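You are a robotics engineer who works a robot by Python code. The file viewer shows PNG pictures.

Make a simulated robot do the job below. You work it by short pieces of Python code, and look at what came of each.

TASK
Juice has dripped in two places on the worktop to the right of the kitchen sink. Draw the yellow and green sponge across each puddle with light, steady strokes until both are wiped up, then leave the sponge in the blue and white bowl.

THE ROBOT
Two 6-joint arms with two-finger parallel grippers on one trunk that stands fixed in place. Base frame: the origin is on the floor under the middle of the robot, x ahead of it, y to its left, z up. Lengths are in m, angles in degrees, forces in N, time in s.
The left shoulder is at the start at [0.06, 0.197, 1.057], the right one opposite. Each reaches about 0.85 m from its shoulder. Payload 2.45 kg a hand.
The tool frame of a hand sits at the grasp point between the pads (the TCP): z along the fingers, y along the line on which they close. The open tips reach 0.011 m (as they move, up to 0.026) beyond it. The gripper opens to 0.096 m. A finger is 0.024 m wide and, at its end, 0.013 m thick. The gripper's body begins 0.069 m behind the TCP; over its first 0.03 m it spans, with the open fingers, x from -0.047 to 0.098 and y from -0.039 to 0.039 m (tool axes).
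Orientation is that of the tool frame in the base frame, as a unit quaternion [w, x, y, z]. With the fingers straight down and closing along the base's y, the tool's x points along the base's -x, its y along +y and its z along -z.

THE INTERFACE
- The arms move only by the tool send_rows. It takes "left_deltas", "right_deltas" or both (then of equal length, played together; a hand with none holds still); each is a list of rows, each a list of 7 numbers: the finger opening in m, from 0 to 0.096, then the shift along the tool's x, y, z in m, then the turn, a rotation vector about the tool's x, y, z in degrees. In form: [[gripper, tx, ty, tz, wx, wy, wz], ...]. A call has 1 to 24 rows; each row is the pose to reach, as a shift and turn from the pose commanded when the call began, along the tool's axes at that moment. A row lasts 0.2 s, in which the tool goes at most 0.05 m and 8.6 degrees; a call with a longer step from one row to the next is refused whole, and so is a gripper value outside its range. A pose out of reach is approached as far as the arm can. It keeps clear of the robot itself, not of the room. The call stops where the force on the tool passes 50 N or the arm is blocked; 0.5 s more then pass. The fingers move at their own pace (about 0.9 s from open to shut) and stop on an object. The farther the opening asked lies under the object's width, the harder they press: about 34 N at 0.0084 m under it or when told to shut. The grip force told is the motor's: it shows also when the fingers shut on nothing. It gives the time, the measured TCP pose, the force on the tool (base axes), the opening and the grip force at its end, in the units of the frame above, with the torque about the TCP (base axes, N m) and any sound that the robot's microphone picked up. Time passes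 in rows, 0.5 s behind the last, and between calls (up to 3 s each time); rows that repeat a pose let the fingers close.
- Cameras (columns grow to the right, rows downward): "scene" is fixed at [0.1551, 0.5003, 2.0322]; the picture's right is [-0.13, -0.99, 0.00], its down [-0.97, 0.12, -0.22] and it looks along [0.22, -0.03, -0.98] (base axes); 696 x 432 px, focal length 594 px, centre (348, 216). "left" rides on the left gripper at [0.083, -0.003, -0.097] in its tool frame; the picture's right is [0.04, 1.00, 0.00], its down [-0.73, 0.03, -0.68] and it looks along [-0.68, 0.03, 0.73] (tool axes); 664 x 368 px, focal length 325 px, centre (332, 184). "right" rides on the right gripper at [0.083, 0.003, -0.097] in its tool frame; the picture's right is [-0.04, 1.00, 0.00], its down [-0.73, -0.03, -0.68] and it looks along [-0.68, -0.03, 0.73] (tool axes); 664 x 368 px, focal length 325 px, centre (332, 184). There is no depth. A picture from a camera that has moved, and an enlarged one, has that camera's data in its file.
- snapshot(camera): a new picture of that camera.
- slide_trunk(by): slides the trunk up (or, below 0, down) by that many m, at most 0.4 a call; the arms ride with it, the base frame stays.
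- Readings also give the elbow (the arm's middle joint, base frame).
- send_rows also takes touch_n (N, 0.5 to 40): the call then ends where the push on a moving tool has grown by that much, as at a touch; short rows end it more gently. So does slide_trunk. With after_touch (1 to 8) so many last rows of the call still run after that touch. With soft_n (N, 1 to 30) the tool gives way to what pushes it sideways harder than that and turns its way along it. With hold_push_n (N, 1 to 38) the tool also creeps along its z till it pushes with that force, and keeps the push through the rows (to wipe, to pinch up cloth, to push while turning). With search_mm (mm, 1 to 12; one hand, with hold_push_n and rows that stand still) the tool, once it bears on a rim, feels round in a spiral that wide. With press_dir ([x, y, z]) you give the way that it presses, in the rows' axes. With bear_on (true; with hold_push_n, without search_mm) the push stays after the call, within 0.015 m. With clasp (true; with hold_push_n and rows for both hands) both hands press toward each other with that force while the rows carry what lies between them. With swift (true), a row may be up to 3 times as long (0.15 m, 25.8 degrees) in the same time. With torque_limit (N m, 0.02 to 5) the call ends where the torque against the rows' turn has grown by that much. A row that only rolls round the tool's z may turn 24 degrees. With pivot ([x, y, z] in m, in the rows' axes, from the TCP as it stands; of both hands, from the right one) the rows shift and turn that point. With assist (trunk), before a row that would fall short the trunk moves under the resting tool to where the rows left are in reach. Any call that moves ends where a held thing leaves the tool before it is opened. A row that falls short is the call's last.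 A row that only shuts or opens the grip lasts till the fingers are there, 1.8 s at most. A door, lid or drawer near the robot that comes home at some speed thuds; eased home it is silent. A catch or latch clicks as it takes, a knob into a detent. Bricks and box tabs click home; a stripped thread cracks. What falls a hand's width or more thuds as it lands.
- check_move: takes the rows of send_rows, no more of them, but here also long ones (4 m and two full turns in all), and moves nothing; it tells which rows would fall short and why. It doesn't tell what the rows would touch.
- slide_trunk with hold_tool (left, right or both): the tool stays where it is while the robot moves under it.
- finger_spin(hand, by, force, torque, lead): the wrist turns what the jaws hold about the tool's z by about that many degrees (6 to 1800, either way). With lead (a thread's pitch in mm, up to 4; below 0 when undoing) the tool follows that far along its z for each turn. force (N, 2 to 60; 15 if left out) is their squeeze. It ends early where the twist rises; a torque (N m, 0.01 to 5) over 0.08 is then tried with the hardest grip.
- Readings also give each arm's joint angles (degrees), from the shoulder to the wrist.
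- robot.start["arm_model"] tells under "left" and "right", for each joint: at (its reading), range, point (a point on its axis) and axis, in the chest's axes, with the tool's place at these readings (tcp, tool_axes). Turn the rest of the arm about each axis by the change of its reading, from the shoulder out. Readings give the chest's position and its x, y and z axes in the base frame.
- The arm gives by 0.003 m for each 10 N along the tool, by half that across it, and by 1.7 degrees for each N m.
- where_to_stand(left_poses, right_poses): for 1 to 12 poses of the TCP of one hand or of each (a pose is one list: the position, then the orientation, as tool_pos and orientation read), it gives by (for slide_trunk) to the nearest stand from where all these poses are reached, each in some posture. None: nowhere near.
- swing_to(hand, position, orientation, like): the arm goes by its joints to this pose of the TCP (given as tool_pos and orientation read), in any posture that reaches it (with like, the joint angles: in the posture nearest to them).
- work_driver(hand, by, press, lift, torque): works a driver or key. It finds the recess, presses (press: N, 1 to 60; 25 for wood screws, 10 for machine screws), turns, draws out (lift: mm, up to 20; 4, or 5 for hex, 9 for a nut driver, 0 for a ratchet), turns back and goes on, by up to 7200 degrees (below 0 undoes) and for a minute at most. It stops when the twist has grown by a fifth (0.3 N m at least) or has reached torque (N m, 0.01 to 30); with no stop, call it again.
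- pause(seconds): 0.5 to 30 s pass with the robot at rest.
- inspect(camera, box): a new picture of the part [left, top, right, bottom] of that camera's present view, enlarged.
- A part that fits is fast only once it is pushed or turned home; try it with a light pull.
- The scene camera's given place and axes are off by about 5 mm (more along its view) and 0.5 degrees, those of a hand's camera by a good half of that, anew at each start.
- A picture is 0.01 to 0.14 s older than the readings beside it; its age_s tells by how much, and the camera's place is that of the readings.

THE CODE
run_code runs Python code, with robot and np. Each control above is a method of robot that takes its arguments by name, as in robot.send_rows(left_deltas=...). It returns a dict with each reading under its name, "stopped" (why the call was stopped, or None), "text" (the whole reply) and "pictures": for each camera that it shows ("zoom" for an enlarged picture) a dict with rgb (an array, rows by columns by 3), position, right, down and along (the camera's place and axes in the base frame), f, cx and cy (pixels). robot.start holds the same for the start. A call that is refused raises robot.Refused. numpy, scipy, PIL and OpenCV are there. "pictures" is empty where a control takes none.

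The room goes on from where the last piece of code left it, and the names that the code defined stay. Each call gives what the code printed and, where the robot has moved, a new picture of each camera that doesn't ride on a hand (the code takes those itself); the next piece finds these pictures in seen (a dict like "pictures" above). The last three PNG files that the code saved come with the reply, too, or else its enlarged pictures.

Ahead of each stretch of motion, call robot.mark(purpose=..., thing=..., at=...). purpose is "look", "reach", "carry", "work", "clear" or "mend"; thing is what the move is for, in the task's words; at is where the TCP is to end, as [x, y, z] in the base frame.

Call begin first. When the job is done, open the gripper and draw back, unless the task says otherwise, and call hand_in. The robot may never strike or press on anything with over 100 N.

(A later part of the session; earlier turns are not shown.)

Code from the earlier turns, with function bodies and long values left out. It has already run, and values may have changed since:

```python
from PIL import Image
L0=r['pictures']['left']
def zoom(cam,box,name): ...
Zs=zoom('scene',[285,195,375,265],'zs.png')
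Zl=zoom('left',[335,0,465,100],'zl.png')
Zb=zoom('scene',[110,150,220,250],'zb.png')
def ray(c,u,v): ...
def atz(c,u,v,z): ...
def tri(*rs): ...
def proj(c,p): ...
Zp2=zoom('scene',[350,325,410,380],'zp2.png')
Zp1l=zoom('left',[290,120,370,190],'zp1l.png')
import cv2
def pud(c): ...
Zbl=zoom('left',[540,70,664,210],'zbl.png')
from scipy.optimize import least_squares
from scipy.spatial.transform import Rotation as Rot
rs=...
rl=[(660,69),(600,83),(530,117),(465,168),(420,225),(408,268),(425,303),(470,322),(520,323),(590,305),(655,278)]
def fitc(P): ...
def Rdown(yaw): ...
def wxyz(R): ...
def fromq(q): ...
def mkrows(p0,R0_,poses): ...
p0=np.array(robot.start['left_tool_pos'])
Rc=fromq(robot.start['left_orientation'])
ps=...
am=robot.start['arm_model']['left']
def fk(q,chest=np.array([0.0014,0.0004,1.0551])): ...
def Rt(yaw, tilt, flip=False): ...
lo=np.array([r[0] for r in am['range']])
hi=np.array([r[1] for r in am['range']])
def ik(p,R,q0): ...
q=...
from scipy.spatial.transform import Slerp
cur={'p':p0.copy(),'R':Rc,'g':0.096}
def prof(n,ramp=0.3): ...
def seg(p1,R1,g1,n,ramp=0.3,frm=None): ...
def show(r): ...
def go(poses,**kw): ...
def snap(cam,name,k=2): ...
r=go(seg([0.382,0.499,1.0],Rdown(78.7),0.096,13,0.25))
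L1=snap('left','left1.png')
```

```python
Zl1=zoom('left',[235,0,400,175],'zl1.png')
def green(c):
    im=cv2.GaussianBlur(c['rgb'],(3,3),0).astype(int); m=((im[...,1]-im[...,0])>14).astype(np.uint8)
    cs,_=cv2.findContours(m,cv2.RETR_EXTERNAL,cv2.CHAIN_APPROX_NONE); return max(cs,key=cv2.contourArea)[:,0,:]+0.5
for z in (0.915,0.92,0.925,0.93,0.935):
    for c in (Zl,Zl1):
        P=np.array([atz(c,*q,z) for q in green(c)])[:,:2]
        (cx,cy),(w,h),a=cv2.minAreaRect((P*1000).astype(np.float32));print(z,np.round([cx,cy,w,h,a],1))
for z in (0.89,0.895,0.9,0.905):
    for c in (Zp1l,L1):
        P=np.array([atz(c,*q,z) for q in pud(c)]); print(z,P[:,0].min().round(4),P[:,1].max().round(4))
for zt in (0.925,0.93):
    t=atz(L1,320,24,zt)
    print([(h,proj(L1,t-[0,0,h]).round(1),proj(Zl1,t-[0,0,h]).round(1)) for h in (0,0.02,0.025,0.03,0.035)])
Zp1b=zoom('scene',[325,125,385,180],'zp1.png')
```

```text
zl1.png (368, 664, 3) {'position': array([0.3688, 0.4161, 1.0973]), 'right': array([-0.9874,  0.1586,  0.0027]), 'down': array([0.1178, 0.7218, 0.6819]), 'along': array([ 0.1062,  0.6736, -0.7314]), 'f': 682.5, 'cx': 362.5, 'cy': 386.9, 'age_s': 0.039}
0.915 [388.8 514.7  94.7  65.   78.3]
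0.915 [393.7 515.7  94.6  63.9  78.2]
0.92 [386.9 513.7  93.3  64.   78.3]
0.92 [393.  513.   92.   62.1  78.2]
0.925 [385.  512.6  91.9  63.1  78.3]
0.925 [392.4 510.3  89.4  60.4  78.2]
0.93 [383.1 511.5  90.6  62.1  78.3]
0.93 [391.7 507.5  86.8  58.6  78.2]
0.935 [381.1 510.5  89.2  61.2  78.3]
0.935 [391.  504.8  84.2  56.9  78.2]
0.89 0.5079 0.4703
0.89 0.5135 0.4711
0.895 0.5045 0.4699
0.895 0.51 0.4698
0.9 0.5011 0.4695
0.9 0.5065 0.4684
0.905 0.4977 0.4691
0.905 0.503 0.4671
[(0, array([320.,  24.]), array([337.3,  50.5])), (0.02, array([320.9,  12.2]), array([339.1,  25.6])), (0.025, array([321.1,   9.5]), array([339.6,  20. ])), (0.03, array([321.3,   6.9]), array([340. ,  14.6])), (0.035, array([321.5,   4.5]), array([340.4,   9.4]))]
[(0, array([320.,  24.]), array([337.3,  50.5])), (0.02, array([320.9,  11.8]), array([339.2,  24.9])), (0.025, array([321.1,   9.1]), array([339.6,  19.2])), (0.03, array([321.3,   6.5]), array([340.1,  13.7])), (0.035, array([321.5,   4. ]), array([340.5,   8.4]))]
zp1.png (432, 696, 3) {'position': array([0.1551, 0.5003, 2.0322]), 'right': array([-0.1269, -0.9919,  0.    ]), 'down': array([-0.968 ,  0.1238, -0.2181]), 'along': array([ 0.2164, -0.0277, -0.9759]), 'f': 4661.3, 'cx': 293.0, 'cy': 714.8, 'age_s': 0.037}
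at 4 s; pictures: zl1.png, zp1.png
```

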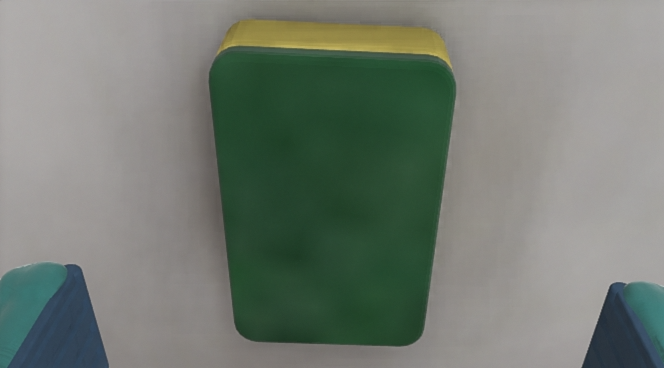

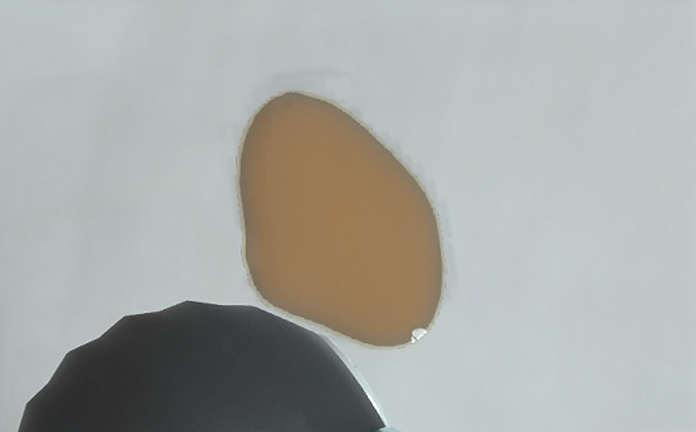

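```python
Zf1=zoom('left',[140,110,230,270],'zf1.png')
Zf2=zoom('left',[420,115,520,275],'zf2.png')
Zbl1=zoom('left',[220,270,350,340],'zbl1.png')
P1=np.array(r['left_tool_pos']);Q1=fromq(r['left_orientation'])
print(Q1.inv().apply(L1['position']-P1), Rc.inv().apply(L0['position']-p0))
for t in [(0.011,-0.048,0.011),(0.011,0.048,0.011),(-0.011,-0.048,0.011),(-0.011,0.048,0.011)]:
    print(t,proj(L1,P1+Q1.apply(t)),proj(Zf1 if t[1]<0 else Zf2,P1+Q1.apply(t)))
```

```text
zf1.png (368, 664, 3) {'position': array([0.3688, 0.4161, 1.0973]), 'right': array([-0.9874,  0.1586,  0.0027]), 'down': array([0.1178, 0.7218, 0.6819]), 'along': array([ 0.1062,  0.6736, -0.7314]), 'f': 746.5, 'cx': 670.1, 'cy': 170.2, 'age_s': 0.039}
zf2.png (368, 664, 3) {'position': array([0.3688, 0.4161, 1.0973]), 'right': array([-0.9874,  0.1586,  0.0027]), 'down': array([0.1178, 0.7218, 0.6819]), 'along': array([ 0.1062,  0.6736, -0.7314]), 'f': 746.5, 'cx': 14.6, 'cy': 158.7, 'age_s': 0.039}
zbl1.png (368, 664, 3) {'position': array([0.3688, 0.4161, 1.0973]), 'right': array([-0.9874,  0.1586,  0.0027]), 'down': array([0.1178, 0.7218, 0.6819]), 'along': array([ 0.1062,  0.6736, -0.7314]), 'f': 1657.8, 'cx': 572.1, 'cy': -434.0, 'age_s': 0.039}
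[ 0.0813 -0.0041 -0.0969] [ 0.0815 -0.0035 -0.0982]
(0.011, -0.048, 0.011) [211.1071 124.6126] [392.0762  33.6237]
(0.011, 0.048, 0.011) [456.1807 132.9091] [300.185   41.2035]
(-0.011, -0.048, 0.011) [221.8816 168.1744] [416.8548 133.8051]
(-0.011, 0.048, 0.011) [441.2336 174.7831] [265.8104 137.5035]
at 4 s; pictures: zf1.png, zf2.png, zbl1.png
```

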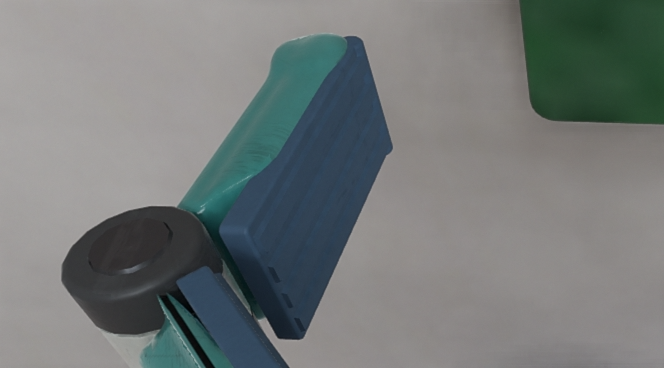

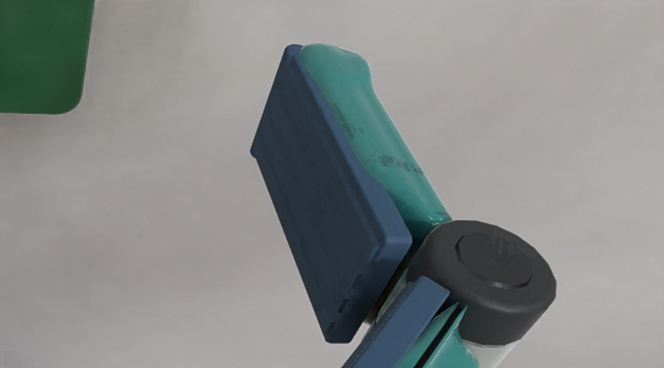

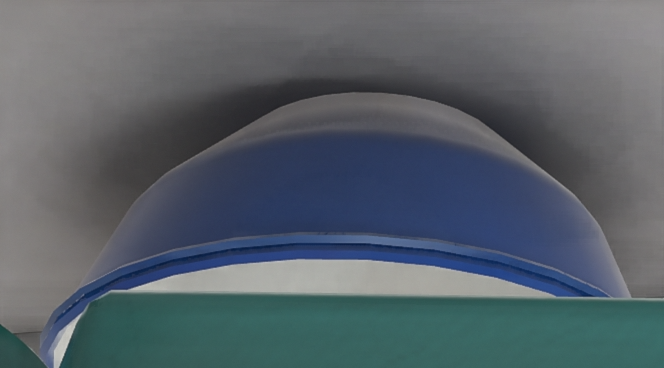

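```python
def adj(c,Rtool,d):
    c2=dict(c);W=Rot.from_rotvec(Rtool.apply(d[3:6]))
    c2['position']=c['position']+Rtool.apply(d[:3])
    for k in('right','down','along'):c2[k]=W.apply(c[k])
    return c2
def atzv(c,uv,z):
    uv=np.array(uv,float);d=c['along']+np.outer((uv[:,0]-c['cx'])/c['f'],c['right'])+np.outer((uv[:,1]-c['cy'])/c['f'],c['down'])
    return c['position']+d*((z-c['position'][2])/d[:,2])[:,None]
def sdrr(P,s):
    a=np.radians(s[3]);D=P[:,:2]-s[:2];u=np.abs(D@[np.cos(a),np.sin(a)])-s[4]/2+.008;v=np.abs(D@[-np.sin(a),np.cos(a)])-s[5]/2+.008
    return np.hypot(np.maximum(u,0),np.maximum(v,0))+np.minimum(np.maximum(u,v),0)-.008
def mom(P):
    m=cv2.moments((P[:,:2]*1000).astype(np.float32));return np.array([m['m10']/m['m00'],m['m01']/m['m00'],np.sqrt(m['m00'])])/1000
g0=green(Zl)[::70];g1=green(Zl1)[::60];pl=pud(Zp1l)+.5;psn=pud(Zp1b)+.5
gs=[(260,106),(330,112),(193,150),(184,260),(230,311),(430,326),(488,270)]
I=Rot.identity()
def res(x):
    dh,ds,s,b,fw,ft=x[:6],x[6:12],x[12:18],x[18:22],x[22],x[23];zt=s[2]-0.026
    o=[dh[:3]/.003,dh[3:]/np.radians(.3),ds[:3]/[.005,.005,.008],ds[3:]/np.radians(.5),[(fw-.0115)/.0007,(ft-.0105)/.0007]]
    o.append(sdrr(atzv(adj(Zl,Rc,dh),g0,s[2]),s)/.0012);o.append(sdrr(atzv(adj(Zl1,Q1,dh),g1,s[2]),s)/.0012);o.append(sdrr(atzv(adj(Zs,I,ds),gs,s[2]),s)/.0012)
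    o.append((mom(atzv(adj(Zp1l,Rc,dh),pl,zt+.001))-mom(atzv(adj(Zp1b,I,ds),psn,zt+.001)))/.001)
    for c,R_,d,uv in((Zb,I,ds,rs),(Zbl,Rc,dh,rl),(Zbl1,Q1,dh,[(330,247),(200,258),(480,262),(110,287),(590,294)])):
        o.append((np.linalg.norm(atzv(adj(c,R_,d),uv,b[2])[:,:2]-b[:2],axis=1)-b[3])/.002)
    for c,t,uv in((Zf1,(fw,-.048,ft),(359,37)),(Zf1,(-fw,-.048,ft),(393,153)),(Zf2,(fw,.048,ft),(287,45)),(Zf2,(-fw,.048,ft),(250,155))):
        o.append((proj(adj(c,Q1,dh),P1+Q1.apply(t))-uv)/4)
    return np.concatenate(o)
x0=np.r_[np.zeros(12),.39,.516,.915,78.3,.094,.064,.472,.81,.95,.072,.0115,.0105]
sol=least_squares(res,x0,x_scale=np.r_[np.ones(15)*.003,1,np.ones(8)*.003]);X=sol.x
sd=np.sqrt(np.diag(np.linalg.inv(sol.jac.T@sol.jac)))
print(X[:6],X[6:12],'\nsponge',X[12:18],sd[12:18],'\nbowl',X[18:22],sd[18:22],X[22:],sol.cost)
DH,DS=X[:6],X[6:12];ZT=X[14]-.026
for c in(Zp1b,Zp2):
    P=atzv(adj(c,I,DS),pud(c)+.5,ZT);print(P.min(0),P.max(0),(P.min(0)+P.max(0))/2)
```

```text
[-0.      0.0039  0.0032  0.0014 -0.0014  0.0006] [ 0.0025  0.0009 -0.0034  0.007  -0.0056  0.0045] 
sponge [ 0.3907  0.5187  0.908  78.2329  0.0955  0.0651] [0.0005 0.001  0.0025 0.6031 0.001  0.0007] 
bowl [0.4838 0.8248 0.9348 0.0739] [0.0017 0.0026 0.0021 0.0005] [0.0123 0.0103] 7.098720643314708
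[0.5129 0.4257 0.882 ] [0.5816 0.4739 0.882 ] [0.5473 0.4498 0.882 ]
[0.1161 0.4196 0.882 ] [0.1872 0.4757 0.882 ] [0.1516 0.4476 0.882 ]
at 4 s; pictures: none, as the robot has not moved
```

```python
G=np.array([0.3905,0.517,0.914])
robot.mark(purpose='reach',thing='yellow and green sponge',at=G.tolist())
ps_=seg(G,Rdown(78.3),0.088,7,0.4)
# finish the sideways part early, so that the last part is straight down
a=cur['p'].copy()
ps_=[(g,np.r_[a[:2]+(G[:2]-a[:2])*min(1,1.6*(a[2]-p[2])/(a[2]-G[2])),p[2]],R) for g,p,R in ps_]
ps_+=[(0.060,G,Rdown(78.3))]*2
r=go(ps_)
L2=snap('left','left2.png')
```

```text
time: 6.2
left_tool_pos: [0.3896, 0.5161, 0.9179]
left_orientation: [0.001, -0.63, 0.776, -0.001]
left_ft_force: [-0.3, -1.1, 2.1]
left_mean force: [0.43, 0.16, 1.5]
left_moment: [0.03, -0.02, -0.04]
left_opening: 0.0608
left_grasp_force: 2.7
left_joint angles: [39.6, 22.2, 0.0, 96.8, -20.2, 49.6, 50.1]
left_elbow: [0.183, 0.3956, 1.2976]
left joints allow a turn about the tool's z of: [220.0, -120.0]
trunk travel left (down, up): [-0.532, 0.058]
chest position: [0.0015, 0.0004, 1.0551]
at 6 s; pictures: scene, left2.png
```

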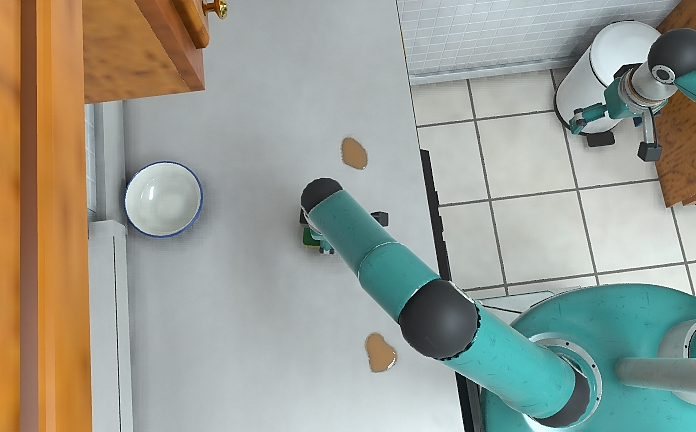

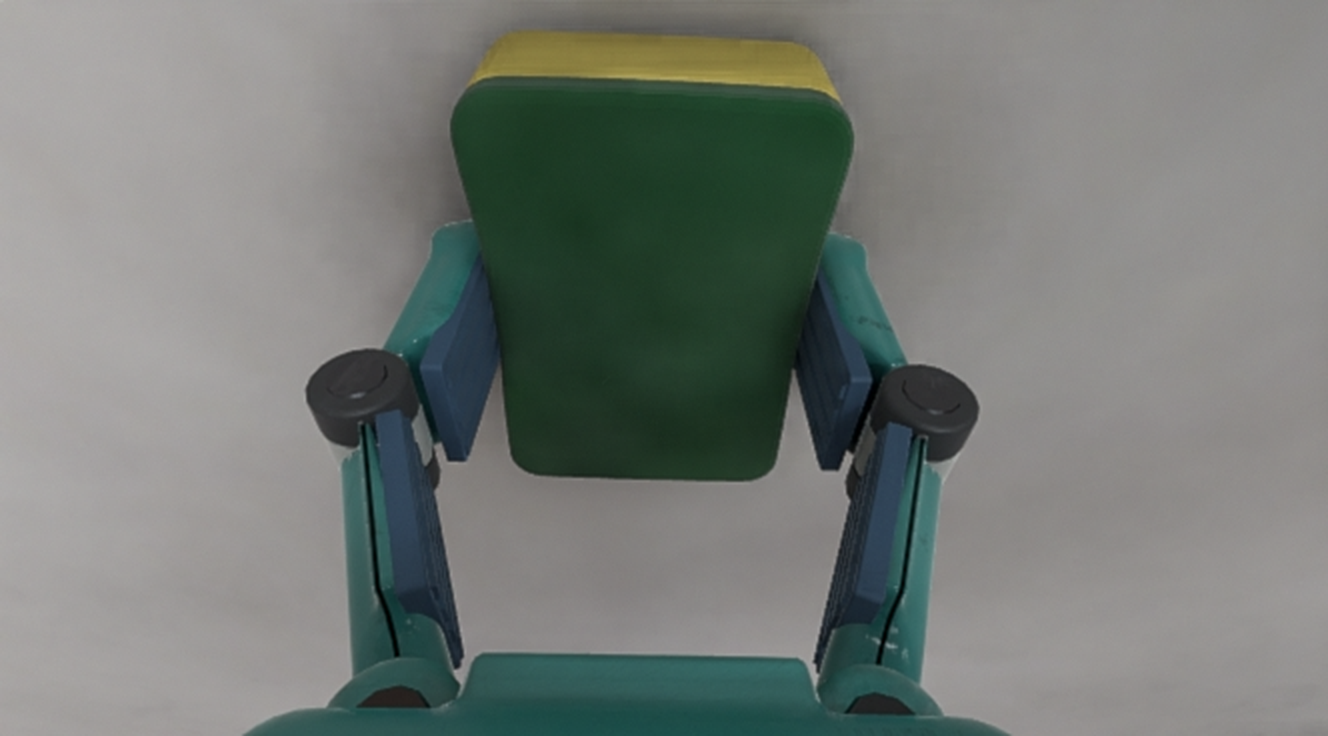

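```python
P2=np.array(r['left_tool_pos']);Q2=fromq(r['left_orientation'])
rr=robot.snapshot(camera='left');print(rr['text'])
print(L2['position'],Q2.inv().apply(L2['position']-P2), fk(r['left_joint angles'])[0])
for z in (0.905,0.91,0.915,0.92):
    for c,Q in ((Zl,Rc),(Zl1,Q1),(L2,Q2)):
        P=atzv(adj(c,Q,DH),green(c),z)[:,:2]
        (cx,cy),(w,h),a=cv2.minAreaRect((P*1000).astype(np.float32));print(z,np.round([cx,cy,w,h,a],1))
Zg=zoom('left',[170,90,290,240],'zg.png')
```

```text
taken
[0.3741 0.4363 1.0143] [ 0.0813 -0.0015 -0.0964] [0.3896 0.5177 0.92  ]
0.905 [392.  519.5  96.5  66.3  78.3]
0.905 [391.2 520.6  98.3  66.3  78.2]
0.905 [388.2 522.6 101.1 114.4  77.3]
0.91 [390.1 518.5  95.2  65.4  78.3]
0.91 [390.5 517.8  95.7  64.6  78.2]
0.91 [387.4 518.6  96.3 109.   77.3]
0.915 [388.2 517.4  93.8  64.4  78.3]
0.915 [389.8 515.1  93.1  62.8  78.2]
0.915 [386.5 514.6  91.6 103.6  77.3]
0.92 [386.2 516.4  92.4  63.5  78.3]
0.92 [389.1 512.3  90.5  61.1  78.2]
0.92 [385.7 510.5  86.8  98.2  77.3]
zg.png (368, 664, 3) {'position': array([0.3741, 0.4363, 1.0143]), 'right': array([-0.9859,  0.1671, -0.0012]), 'down': array([0.1218, 0.7238, 0.6791]), 'along': array([ 0.1144,  0.6694, -0.734 ]), 'f': 796.3, 'cx': 582.2, 'cy': 230.6, 'age_s': 0.05}
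at 6 s; pictures: zg.png
```

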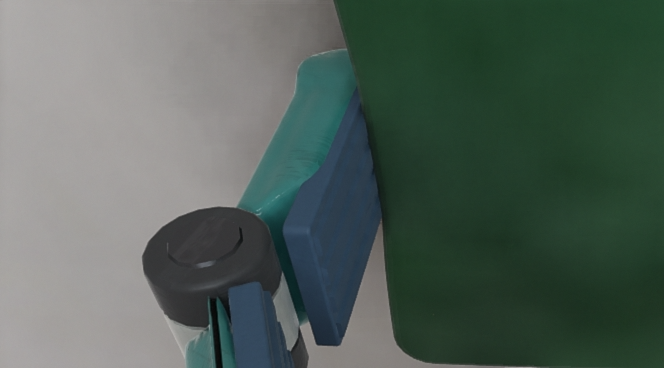

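```python
cur['p']=np.array([0.390,0.517,0.918])
A1=np.array([0.470,0.450,0.920])
robot.mark(purpose='carry',thing='yellow and green sponge, to the first puddle',at=A1.tolist())
a=cur['p'].copy();g=0.054
ps_=[(g,a,cur['R'])]
n=9
for i in range(1,n+1):
    t=i/n;u=np.clip((t-0.08)/0.84,0,1);s=u*u*(3-2*u)
    p=a+(A1-a)*s+[0,0,0.022*np.sin(np.pi*t)**1.3 if i<n else 0]
    ps_.append((g,p,Rdown(78.3+11.7*s)))
r=go(ps_)
L3=snap('left','left3.png')
```

```text
time: 8.8
left_tool_pos: [0.472, 0.4515, 0.9207]
left_orientation: [0.001, -0.706, 0.708, 0.002]
left_ft_force: [-0.1, -0.4, 3.0]
left_moment: [0.01, -0.02, 0.01]
left_opening: 0.054
left_grasp_force: 4.5
left_joint angles: [26.8, 29.1, 0.0, 90.0, -22.6, 53.7, 75.4]
left_elbow: [0.2337, 0.3729, 1.2866]
left joints allow a turn about the tool's z of: [240.0, -90.0]
trunk travel left (down, up): [-0.532, 0.058]
chest position: [0.0014, 0.0004, 1.0552]
at 9 s; pictures: scene, left3.png
```

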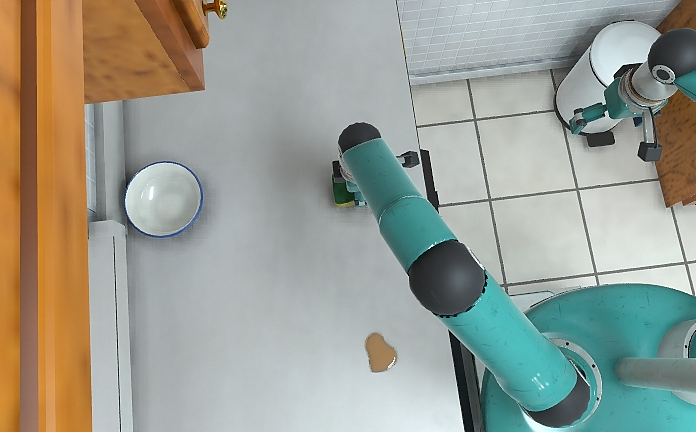

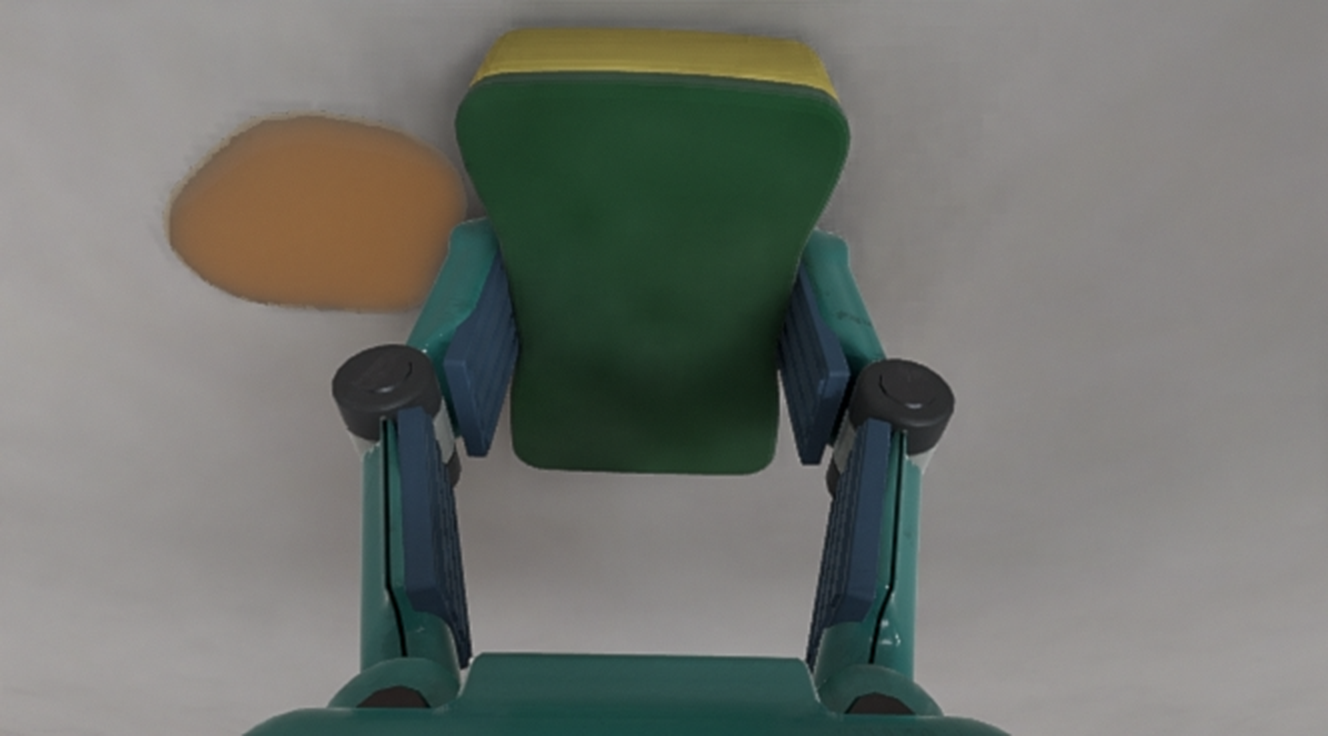

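```python
B1=np.array([0.611,0.450,cur['p'][2]])
robot.mark(purpose='work',thing='first puddle of juice',at=B1.tolist())
g=0.050;cur['g']=g
ps_=[(g,cur['p'].copy(),cur['R'])]+seg(B1,Rdown(90),g,18,0.15)
print(robot.check_move(left_deltas=mkrows(cur['p'],cur['R'],ps_))['text'])
def wipe(ps_,F=4):
    r=go(ps_,hold_push_n=F)
    if not r['stopped']:
        cur['p']=np.r_[ps_[-1][1][:2],r['left_tool_pos'][2]];cur['R']=ps_[-1][2]
    return r
r=wipe(ps_)
L4=snap('left','left4.png')
```

```text
every row is in reach
time: 13.1
left_tool_pos: [0.6114, 0.4518, 0.9182]
left_orientation: [-0.002, 0.708, -0.707, -0.001]
left_ft_force: [-2.0, 0.4, 3.9]
left_moment: [-0.01, 0.03, 0.0]
left_opening: 0.0511
left_grasp_force: 5.6
left_joint angles: [20.8, 57.5, 0.0, 36.4, -19.1, 79.1, 71.6]
left_elbow: [0.3425, 0.3494, 1.161]
left joints allow a turn about the tool's z of: [240.0, -100.0]
trunk travel left (down, up): [-0.532, 0.058]
chest position: [0.0011, 0.0002, 1.0552]
at 13 s; pictures: scene, left4.png
```

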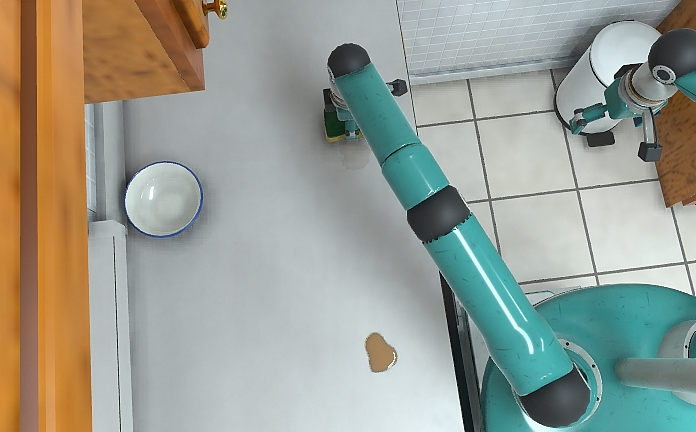

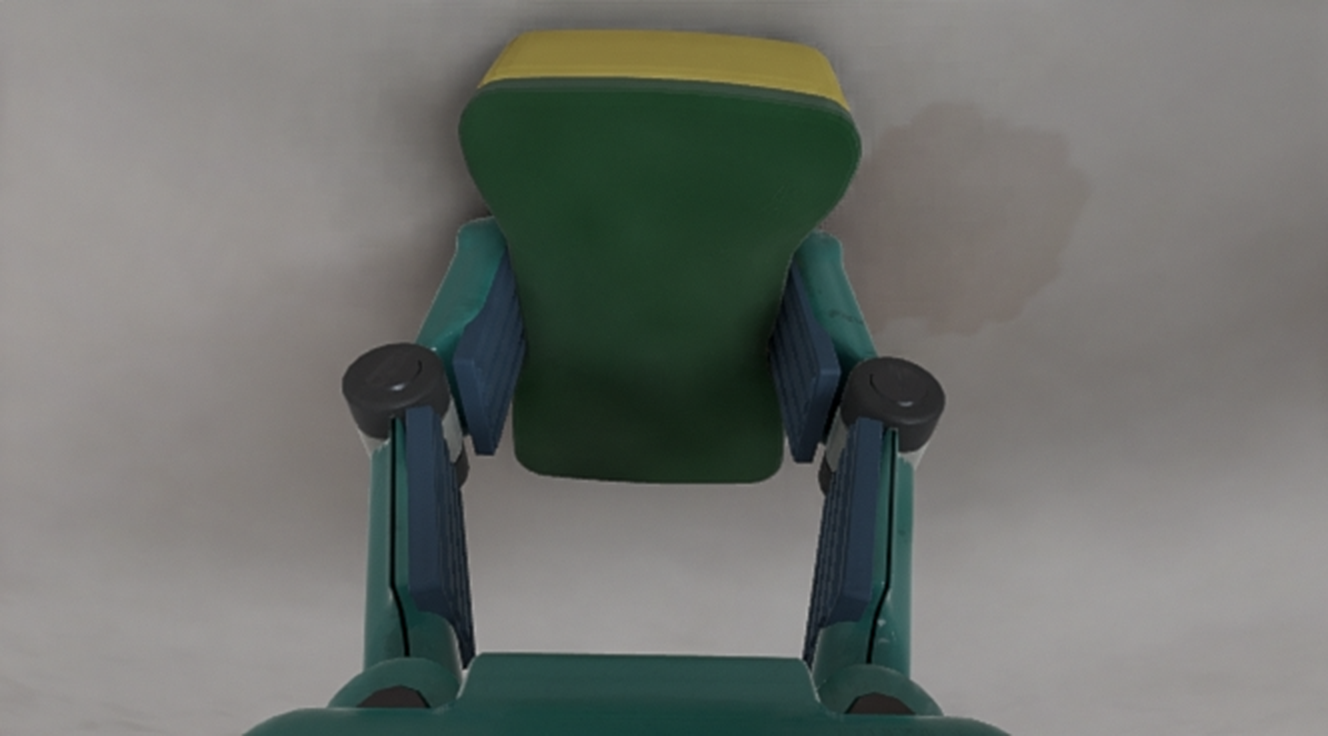

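```python
Zq=zoom('scene',[315,110,400,190],'zq0.png')
Q4=fromq(r['left_orientation'])
print(atzv(adj(L4,Q4,DH),[(545,95),(475,51),(480,167)],0.885))
C1=np.array([0.462,0.450,cur['p'][2]])
robot.mark(purpose='work',thing='first puddle of juice',at=C1.tolist())
r=wipe(seg(C1,Rdown(90),g,19,0.15))
L5=snap('left','left5.png')
```

```text
zq0.png (432, 696, 3) {'position': array([0.1551, 0.5003, 2.0322]), 'right': array([-0.1269, -0.9919,  0.    ]), 'down': array([-0.968 ,  0.1238, -0.2181]), 'along': array([ 0.2164, -0.0277, -0.9759]), 'f': 3204.7, 'cx': 296.7, 'cy': 572.4, 'age_s': 0.032}
[[0.5178 0.4308 0.885 ]
 [0.5534 0.4139 0.885 ]
 [0.5313 0.4709 0.885 ]]
time: 17.3
left_tool_pos: [0.4642, 0.4511, 0.9162]
left_orientation: [-0.004, 0.707, -0.707, 0.002]
left_ft_force: [1.9, 0.0, 4.7]
left_moment: [-0.05, -0.11, 0.03]
left_opening: 0.0511
left_grasp_force: 5.4
left_joint angles: [27.5, 28.0, 0.0, 92.3, -22.6, 51.8, 75.3]
left_elbow: [0.2272, 0.3747, 1.2864]
left joints allow a turn about the tool's z of: [240.0, -90.0]
trunk travel left (down, up): [-0.532, 0.058]
chest position: [0.0016, 0.0002, 1.0551]
at 17 s; pictures: scene, zq0.png, left5.png
```

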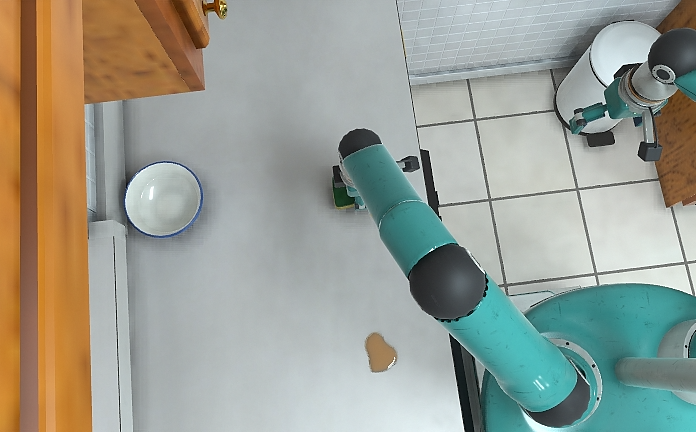

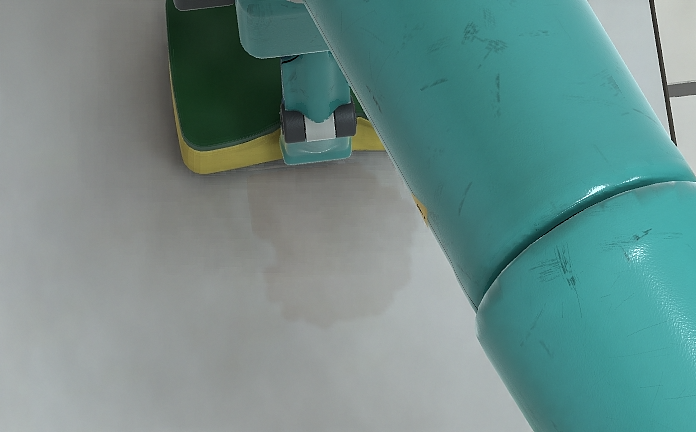

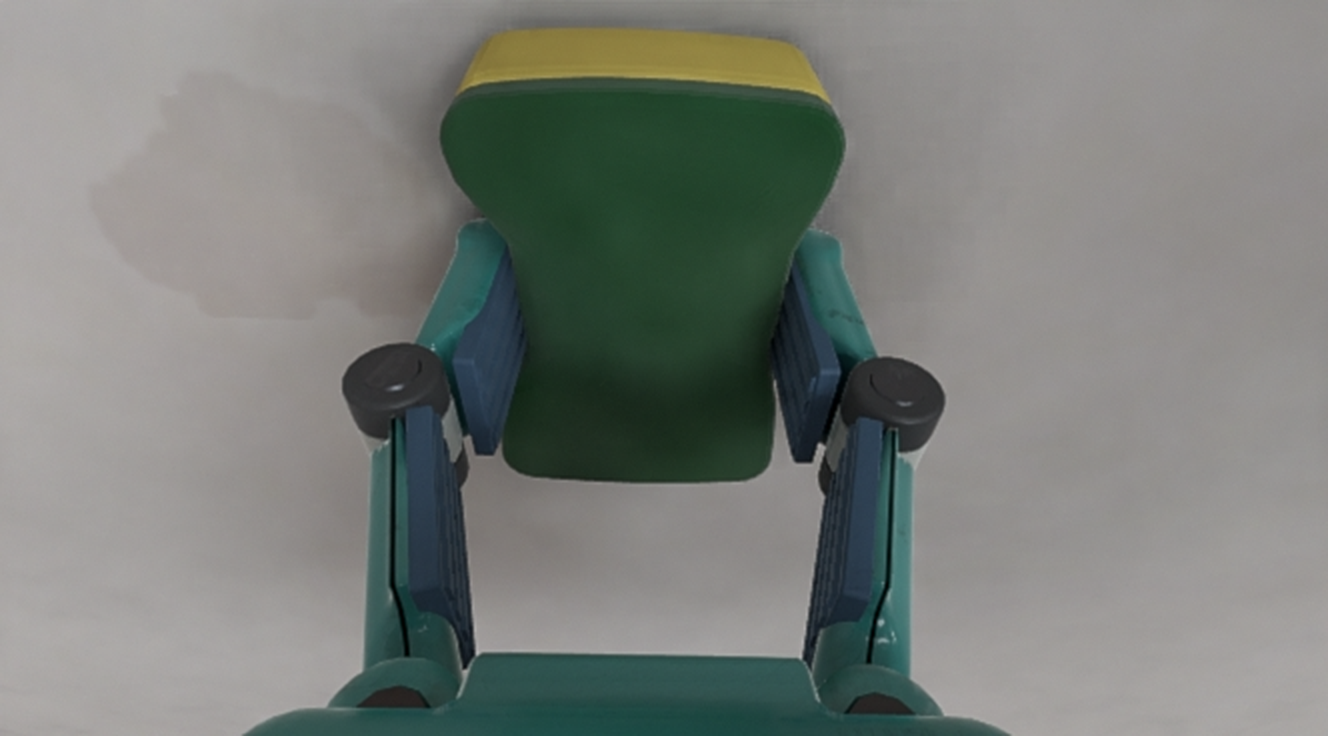

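```python
Q5=fromq(r['left_orientation'])
print(atzv(adj(L5,Q5,DH),[(44,97),(100,36),(105,158),(190,62),(200,158)],0.885))
Z5=zoom('left',[20,10,260,180],'z5.png')
def tint(c,s=2):
    im=cv2.GaussianBlur(c['rgb'].astype(np.float32),(0,0),s);return (im[...,0]-im[...,2])/(im.mean(2)+1)*100, im.mean(2)
rows=[]
for c in (L4,L5):
    t,m=tint(c);rows.append(np.hstack([np.clip((t-2)*22,0,255),np.clip((m-90)*3,0,255)]))
Image.fromarray(np.vstack(rows).astype(np.uint8)).save('tint.png')
def mean(c,u,v,k=5): return c['rgb'][v-k:v+k,u-k:u+k].reshape(-1,3).mean(0)
print('L4',mean(L4,530,100),mean(L4,556,100),mean(L4,480,156),mean(L4,480,178))
print('L5',mean(L5,58,100),mean(L5,34,100),mean(L5,125,148),mean(L5,125,170))
```

```text
[[0.5851 0.441  0.885 ]
 [0.5496 0.4143 0.885 ]
 [0.5733 0.4738 0.885 ]
 [0.5182 0.4227 0.885 ]
 [0.5257 0.4714 0.885 ]]
z5.png (368, 664, 3) {'position': array([0.4667, 0.3682, 1.0143]), 'right': array([-0.999 , -0.0417, -0.01  ]), 'down': array([-0.0373,  0.7316,  0.6807]), 'along': array([-0.0211,  0.6805, -0.7324]), 'f': 702.6, 'cx': 718.7, 'cy': 376.7, 'age_s': 0.034}
L4 [125.23 120.32 115.68] [129.75 126.66 124.28] [118.   110.89 105.77] [120.7  116.58 113.49]
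L5 [162.92 157.   154.56] [170.71 167.06 165.68] [155.61 149.64 146.91] [156.57 152.21 149.81]
at 17 s; pictures: z5.png, tint.png
```

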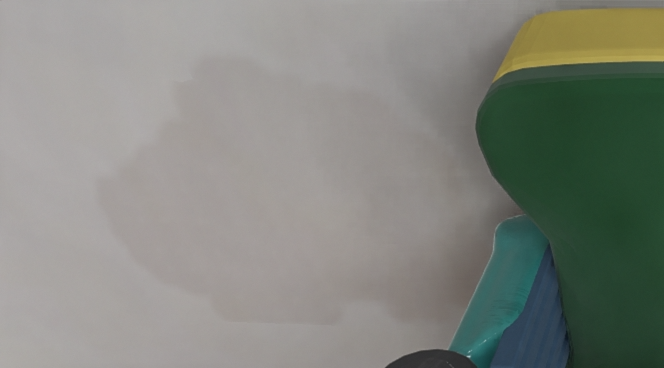

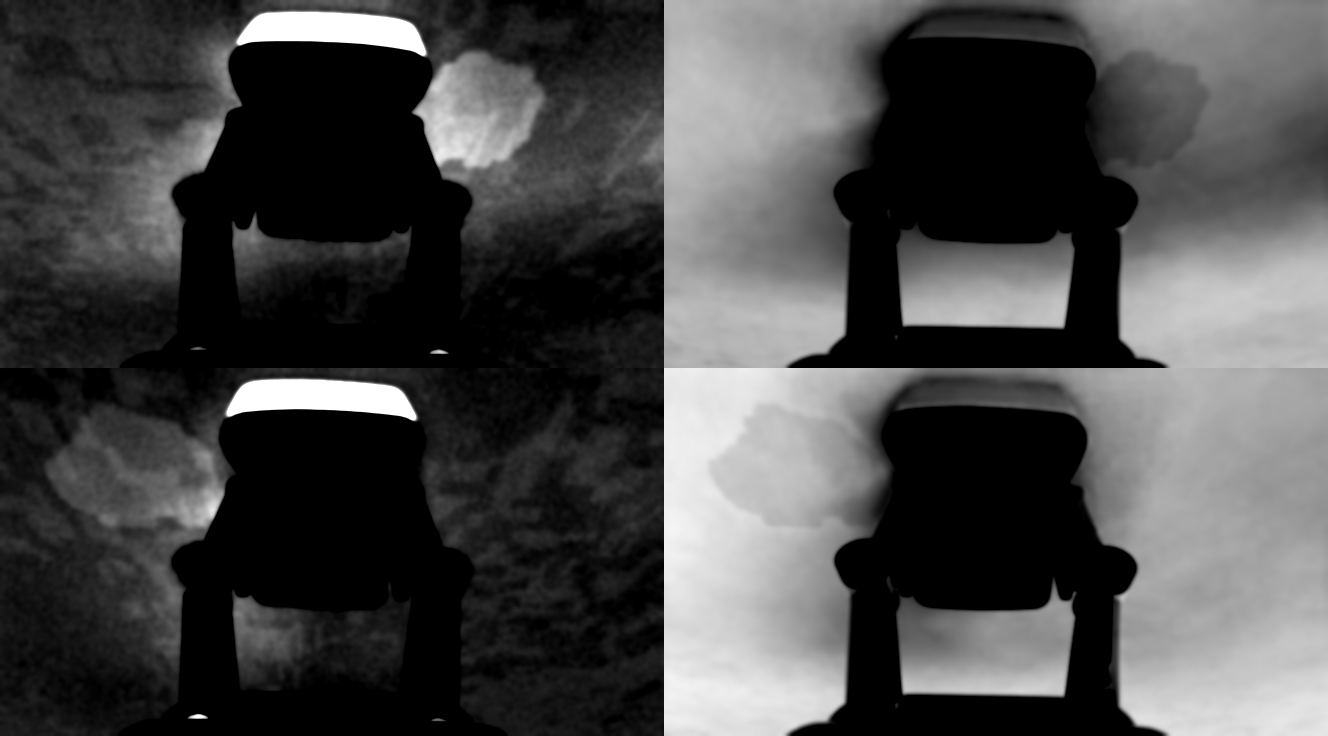

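```python
B1=np.array([0.615,0.444,cur['p'][2]])
robot.mark(purpose='work',thing='first puddle of juice',at=B1.tolist())
ps_=seg(B1,Rdown(90),g,18,0.15)
ps_=[(gg,np.array([p[0],0.450-0.006*min(1,(p[0]-0.462)/0.04),p[2]]),R) for gg,p,R in ps_]
print(robot.check_move(left_deltas=mkrows(cur['p'],cur['R'],ps_))['text'])
r=wipe(ps_)
L6=snap('left','left6.png')
Zq=zoom('scene',[315,110,400,190],'zq1.png')
rows=[]
for c in (L4,L6):
    t,m=tint(c);rows.append(np.hstack([np.clip((t-2)*22,0,255),np.clip((m-90)*3,0,255)]))
Image.fromarray(np.vstack(rows).astype(np.uint8)).save('tint.png')
```

```text
every row is in reach
time: 21.4
left_tool_pos: [0.6145, 0.4454, 0.917]
left_orientation: [-0.001, 0.708, -0.707, -0.001]
left_ft_force: [-2.1, 0.4, 4.0]
left_moment: [-0.07, 0.07, 0.01]
left_opening: 0.0511
left_grasp_force: 5.3
left_joint angles: [20.2, 58.4, 0.0, 35.0, -19.2, 79.8, 72.1]
left_elbow: [0.3449, 0.345, 1.1577]
left joints allow a turn about the tool's z of: [240.0, -100.0]
trunk travel left (down, up): [-0.532, 0.058]
chest position: [0.0012, 0.0003, 1.0551]
zq1.png (432, 696, 3) {'position': array([0.1551, 0.5003, 2.0322]), 'right': array([-0.1269, -0.9919,  0.    ]), 'down': array([-0.968 ,  0.1238, -0.2181]), 'along': array([ 0.2164, -0.0277, -0.9759]), 'f': 3204.7, 'cx': 296.7, 'cy': 572.4, 'age_s': 0.033}
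at 21 s; pictures: scene, left6.png, zq1.png, tint.png
```

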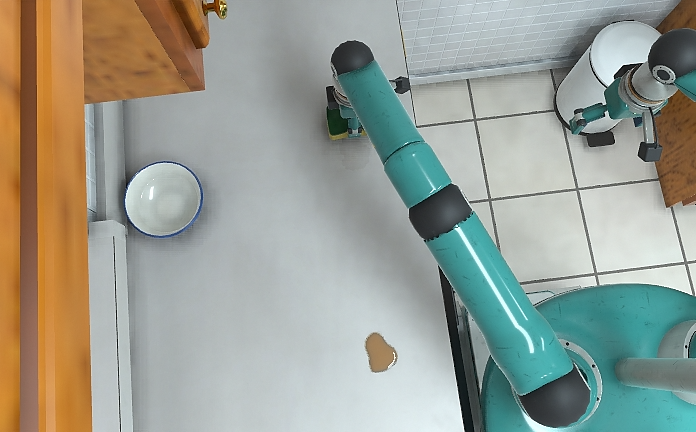

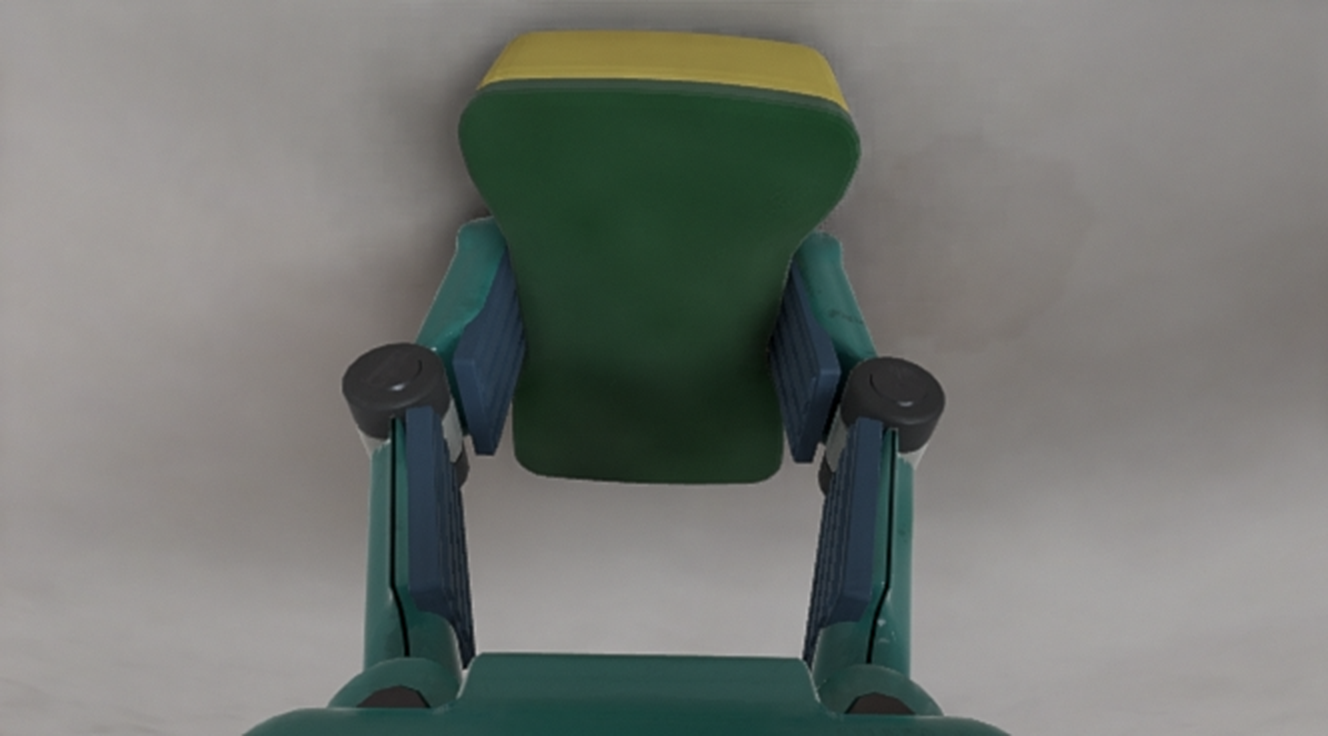

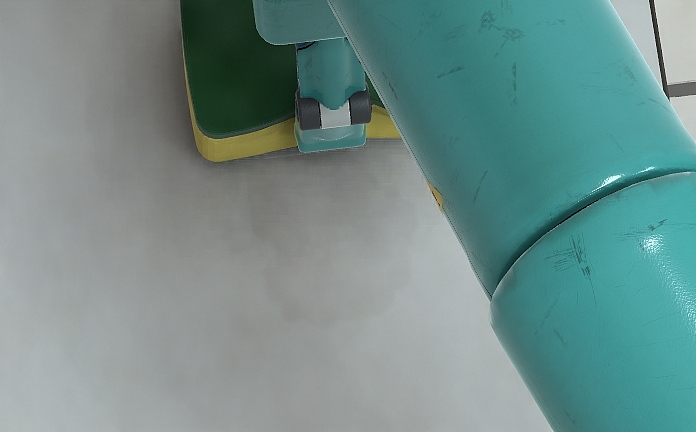

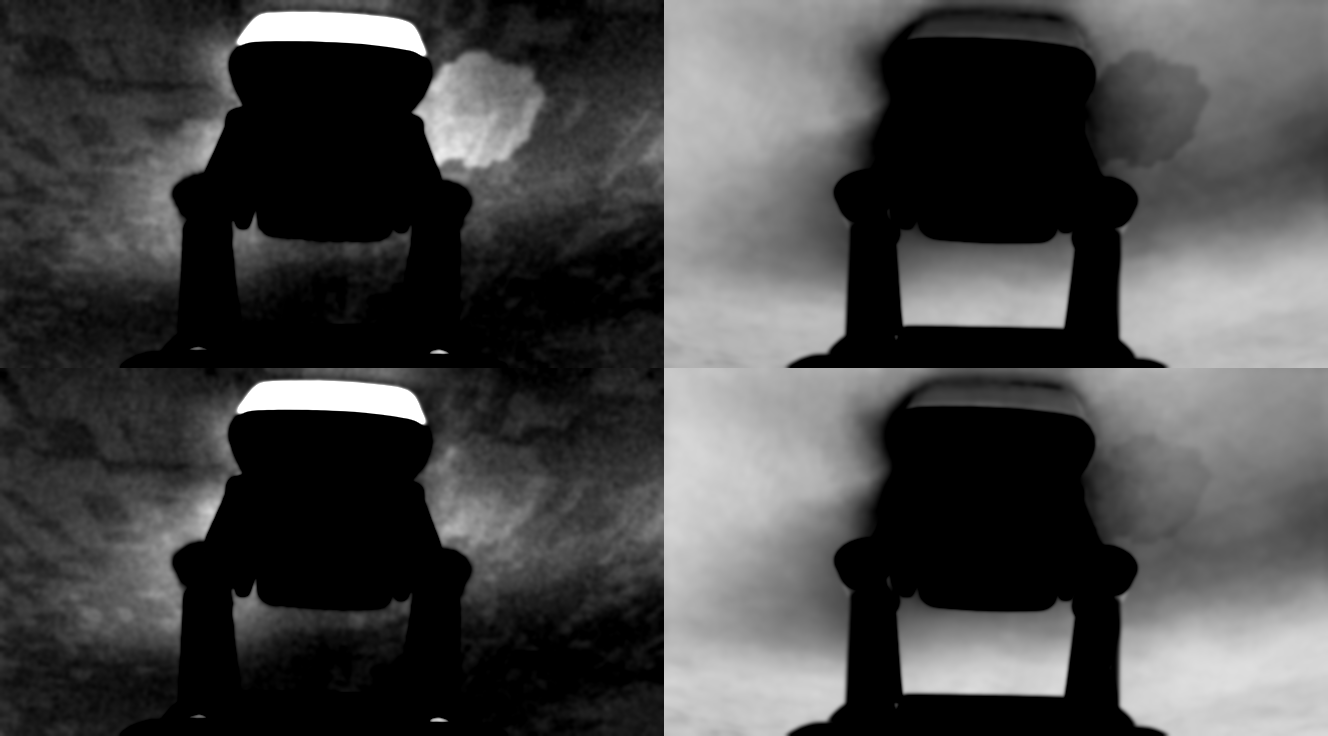

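```python
C1=np.array([0.465,0.444,cur['p'][2]])
robot.mark(purpose='work',thing='first puddle of juice',at=C1.tolist())
r=wipe(seg(C1,Rdown(90),g,18,0.15))
L7=snap('left','left7.png')
rows=[]
for c in (L5,L7):
    t,m=tint(c);rows.append(np.hstack([np.clip((t-2)*22,0,255),np.clip((m-90)*3,0,255)]))
Image.fromarray(np.vstack(rows).astype(np.uint8)).save('tint.png')
print(robot.check_move(left_deltas=mkrows(cur['p'],cur['R'],[(g,[x,0.446,0.916],Rdown(90)) for x in (0.3,0.235,0.2,0.15,0.1,0.07,0.06)]))['text'])
Q3=fromq([0.001,-0.706,0.708,0.002])
for c,Q,d in((L3,Q3,DH),(Zp1b,I,DS),(Zp2,I,DS)):
    im=c['rgb'].copy()
    if c is L3: im[:,232:]=0
    P=atzv(adj(c,Q,d),pud({'rgb':im})+.5,0.886);print(P.min(0),P.max(0),(P.min(0)+P.max(0))/2)
```

```text
time: 25.3
left_tool_pos: [0.4678, 0.4437, 0.9175]
left_orientation: [0.005, -0.707, 0.708, -0.002]
left_ft_force: [0.9, -0.2, 2.7]
left_moment: [0.0, -0.05, 0.01]
left_opening: 0.0511
left_grasp_force: 5.0
left_joint angles: [26.6, 28.1, 0.0, 92.6, -22.9, 51.7, 76.4]
left_elbow: [0.2306, 0.3726, 1.2872]
left joints allow a turn about the tool's z of: [250.0, -90.0]
trunk travel left (down, up): [-0.532, 0.058]
chest position: [0.0015, 0.0003, 1.0551]
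every row is in reach
[0.512  0.4228 0.886 ] [0.5795 0.4707 0.886 ] [0.5458 0.4468 0.886 ]
[0.5117 0.426  0.886 ] [0.5801 0.474  0.886 ] [0.5459 0.45   0.886 ]
[0.1162 0.4198 0.886 ] [0.1871 0.4758 0.886 ] [0.1516 0.4478 0.886 ]
at 25 s; pictures: scene, left7.png, tint.png
```

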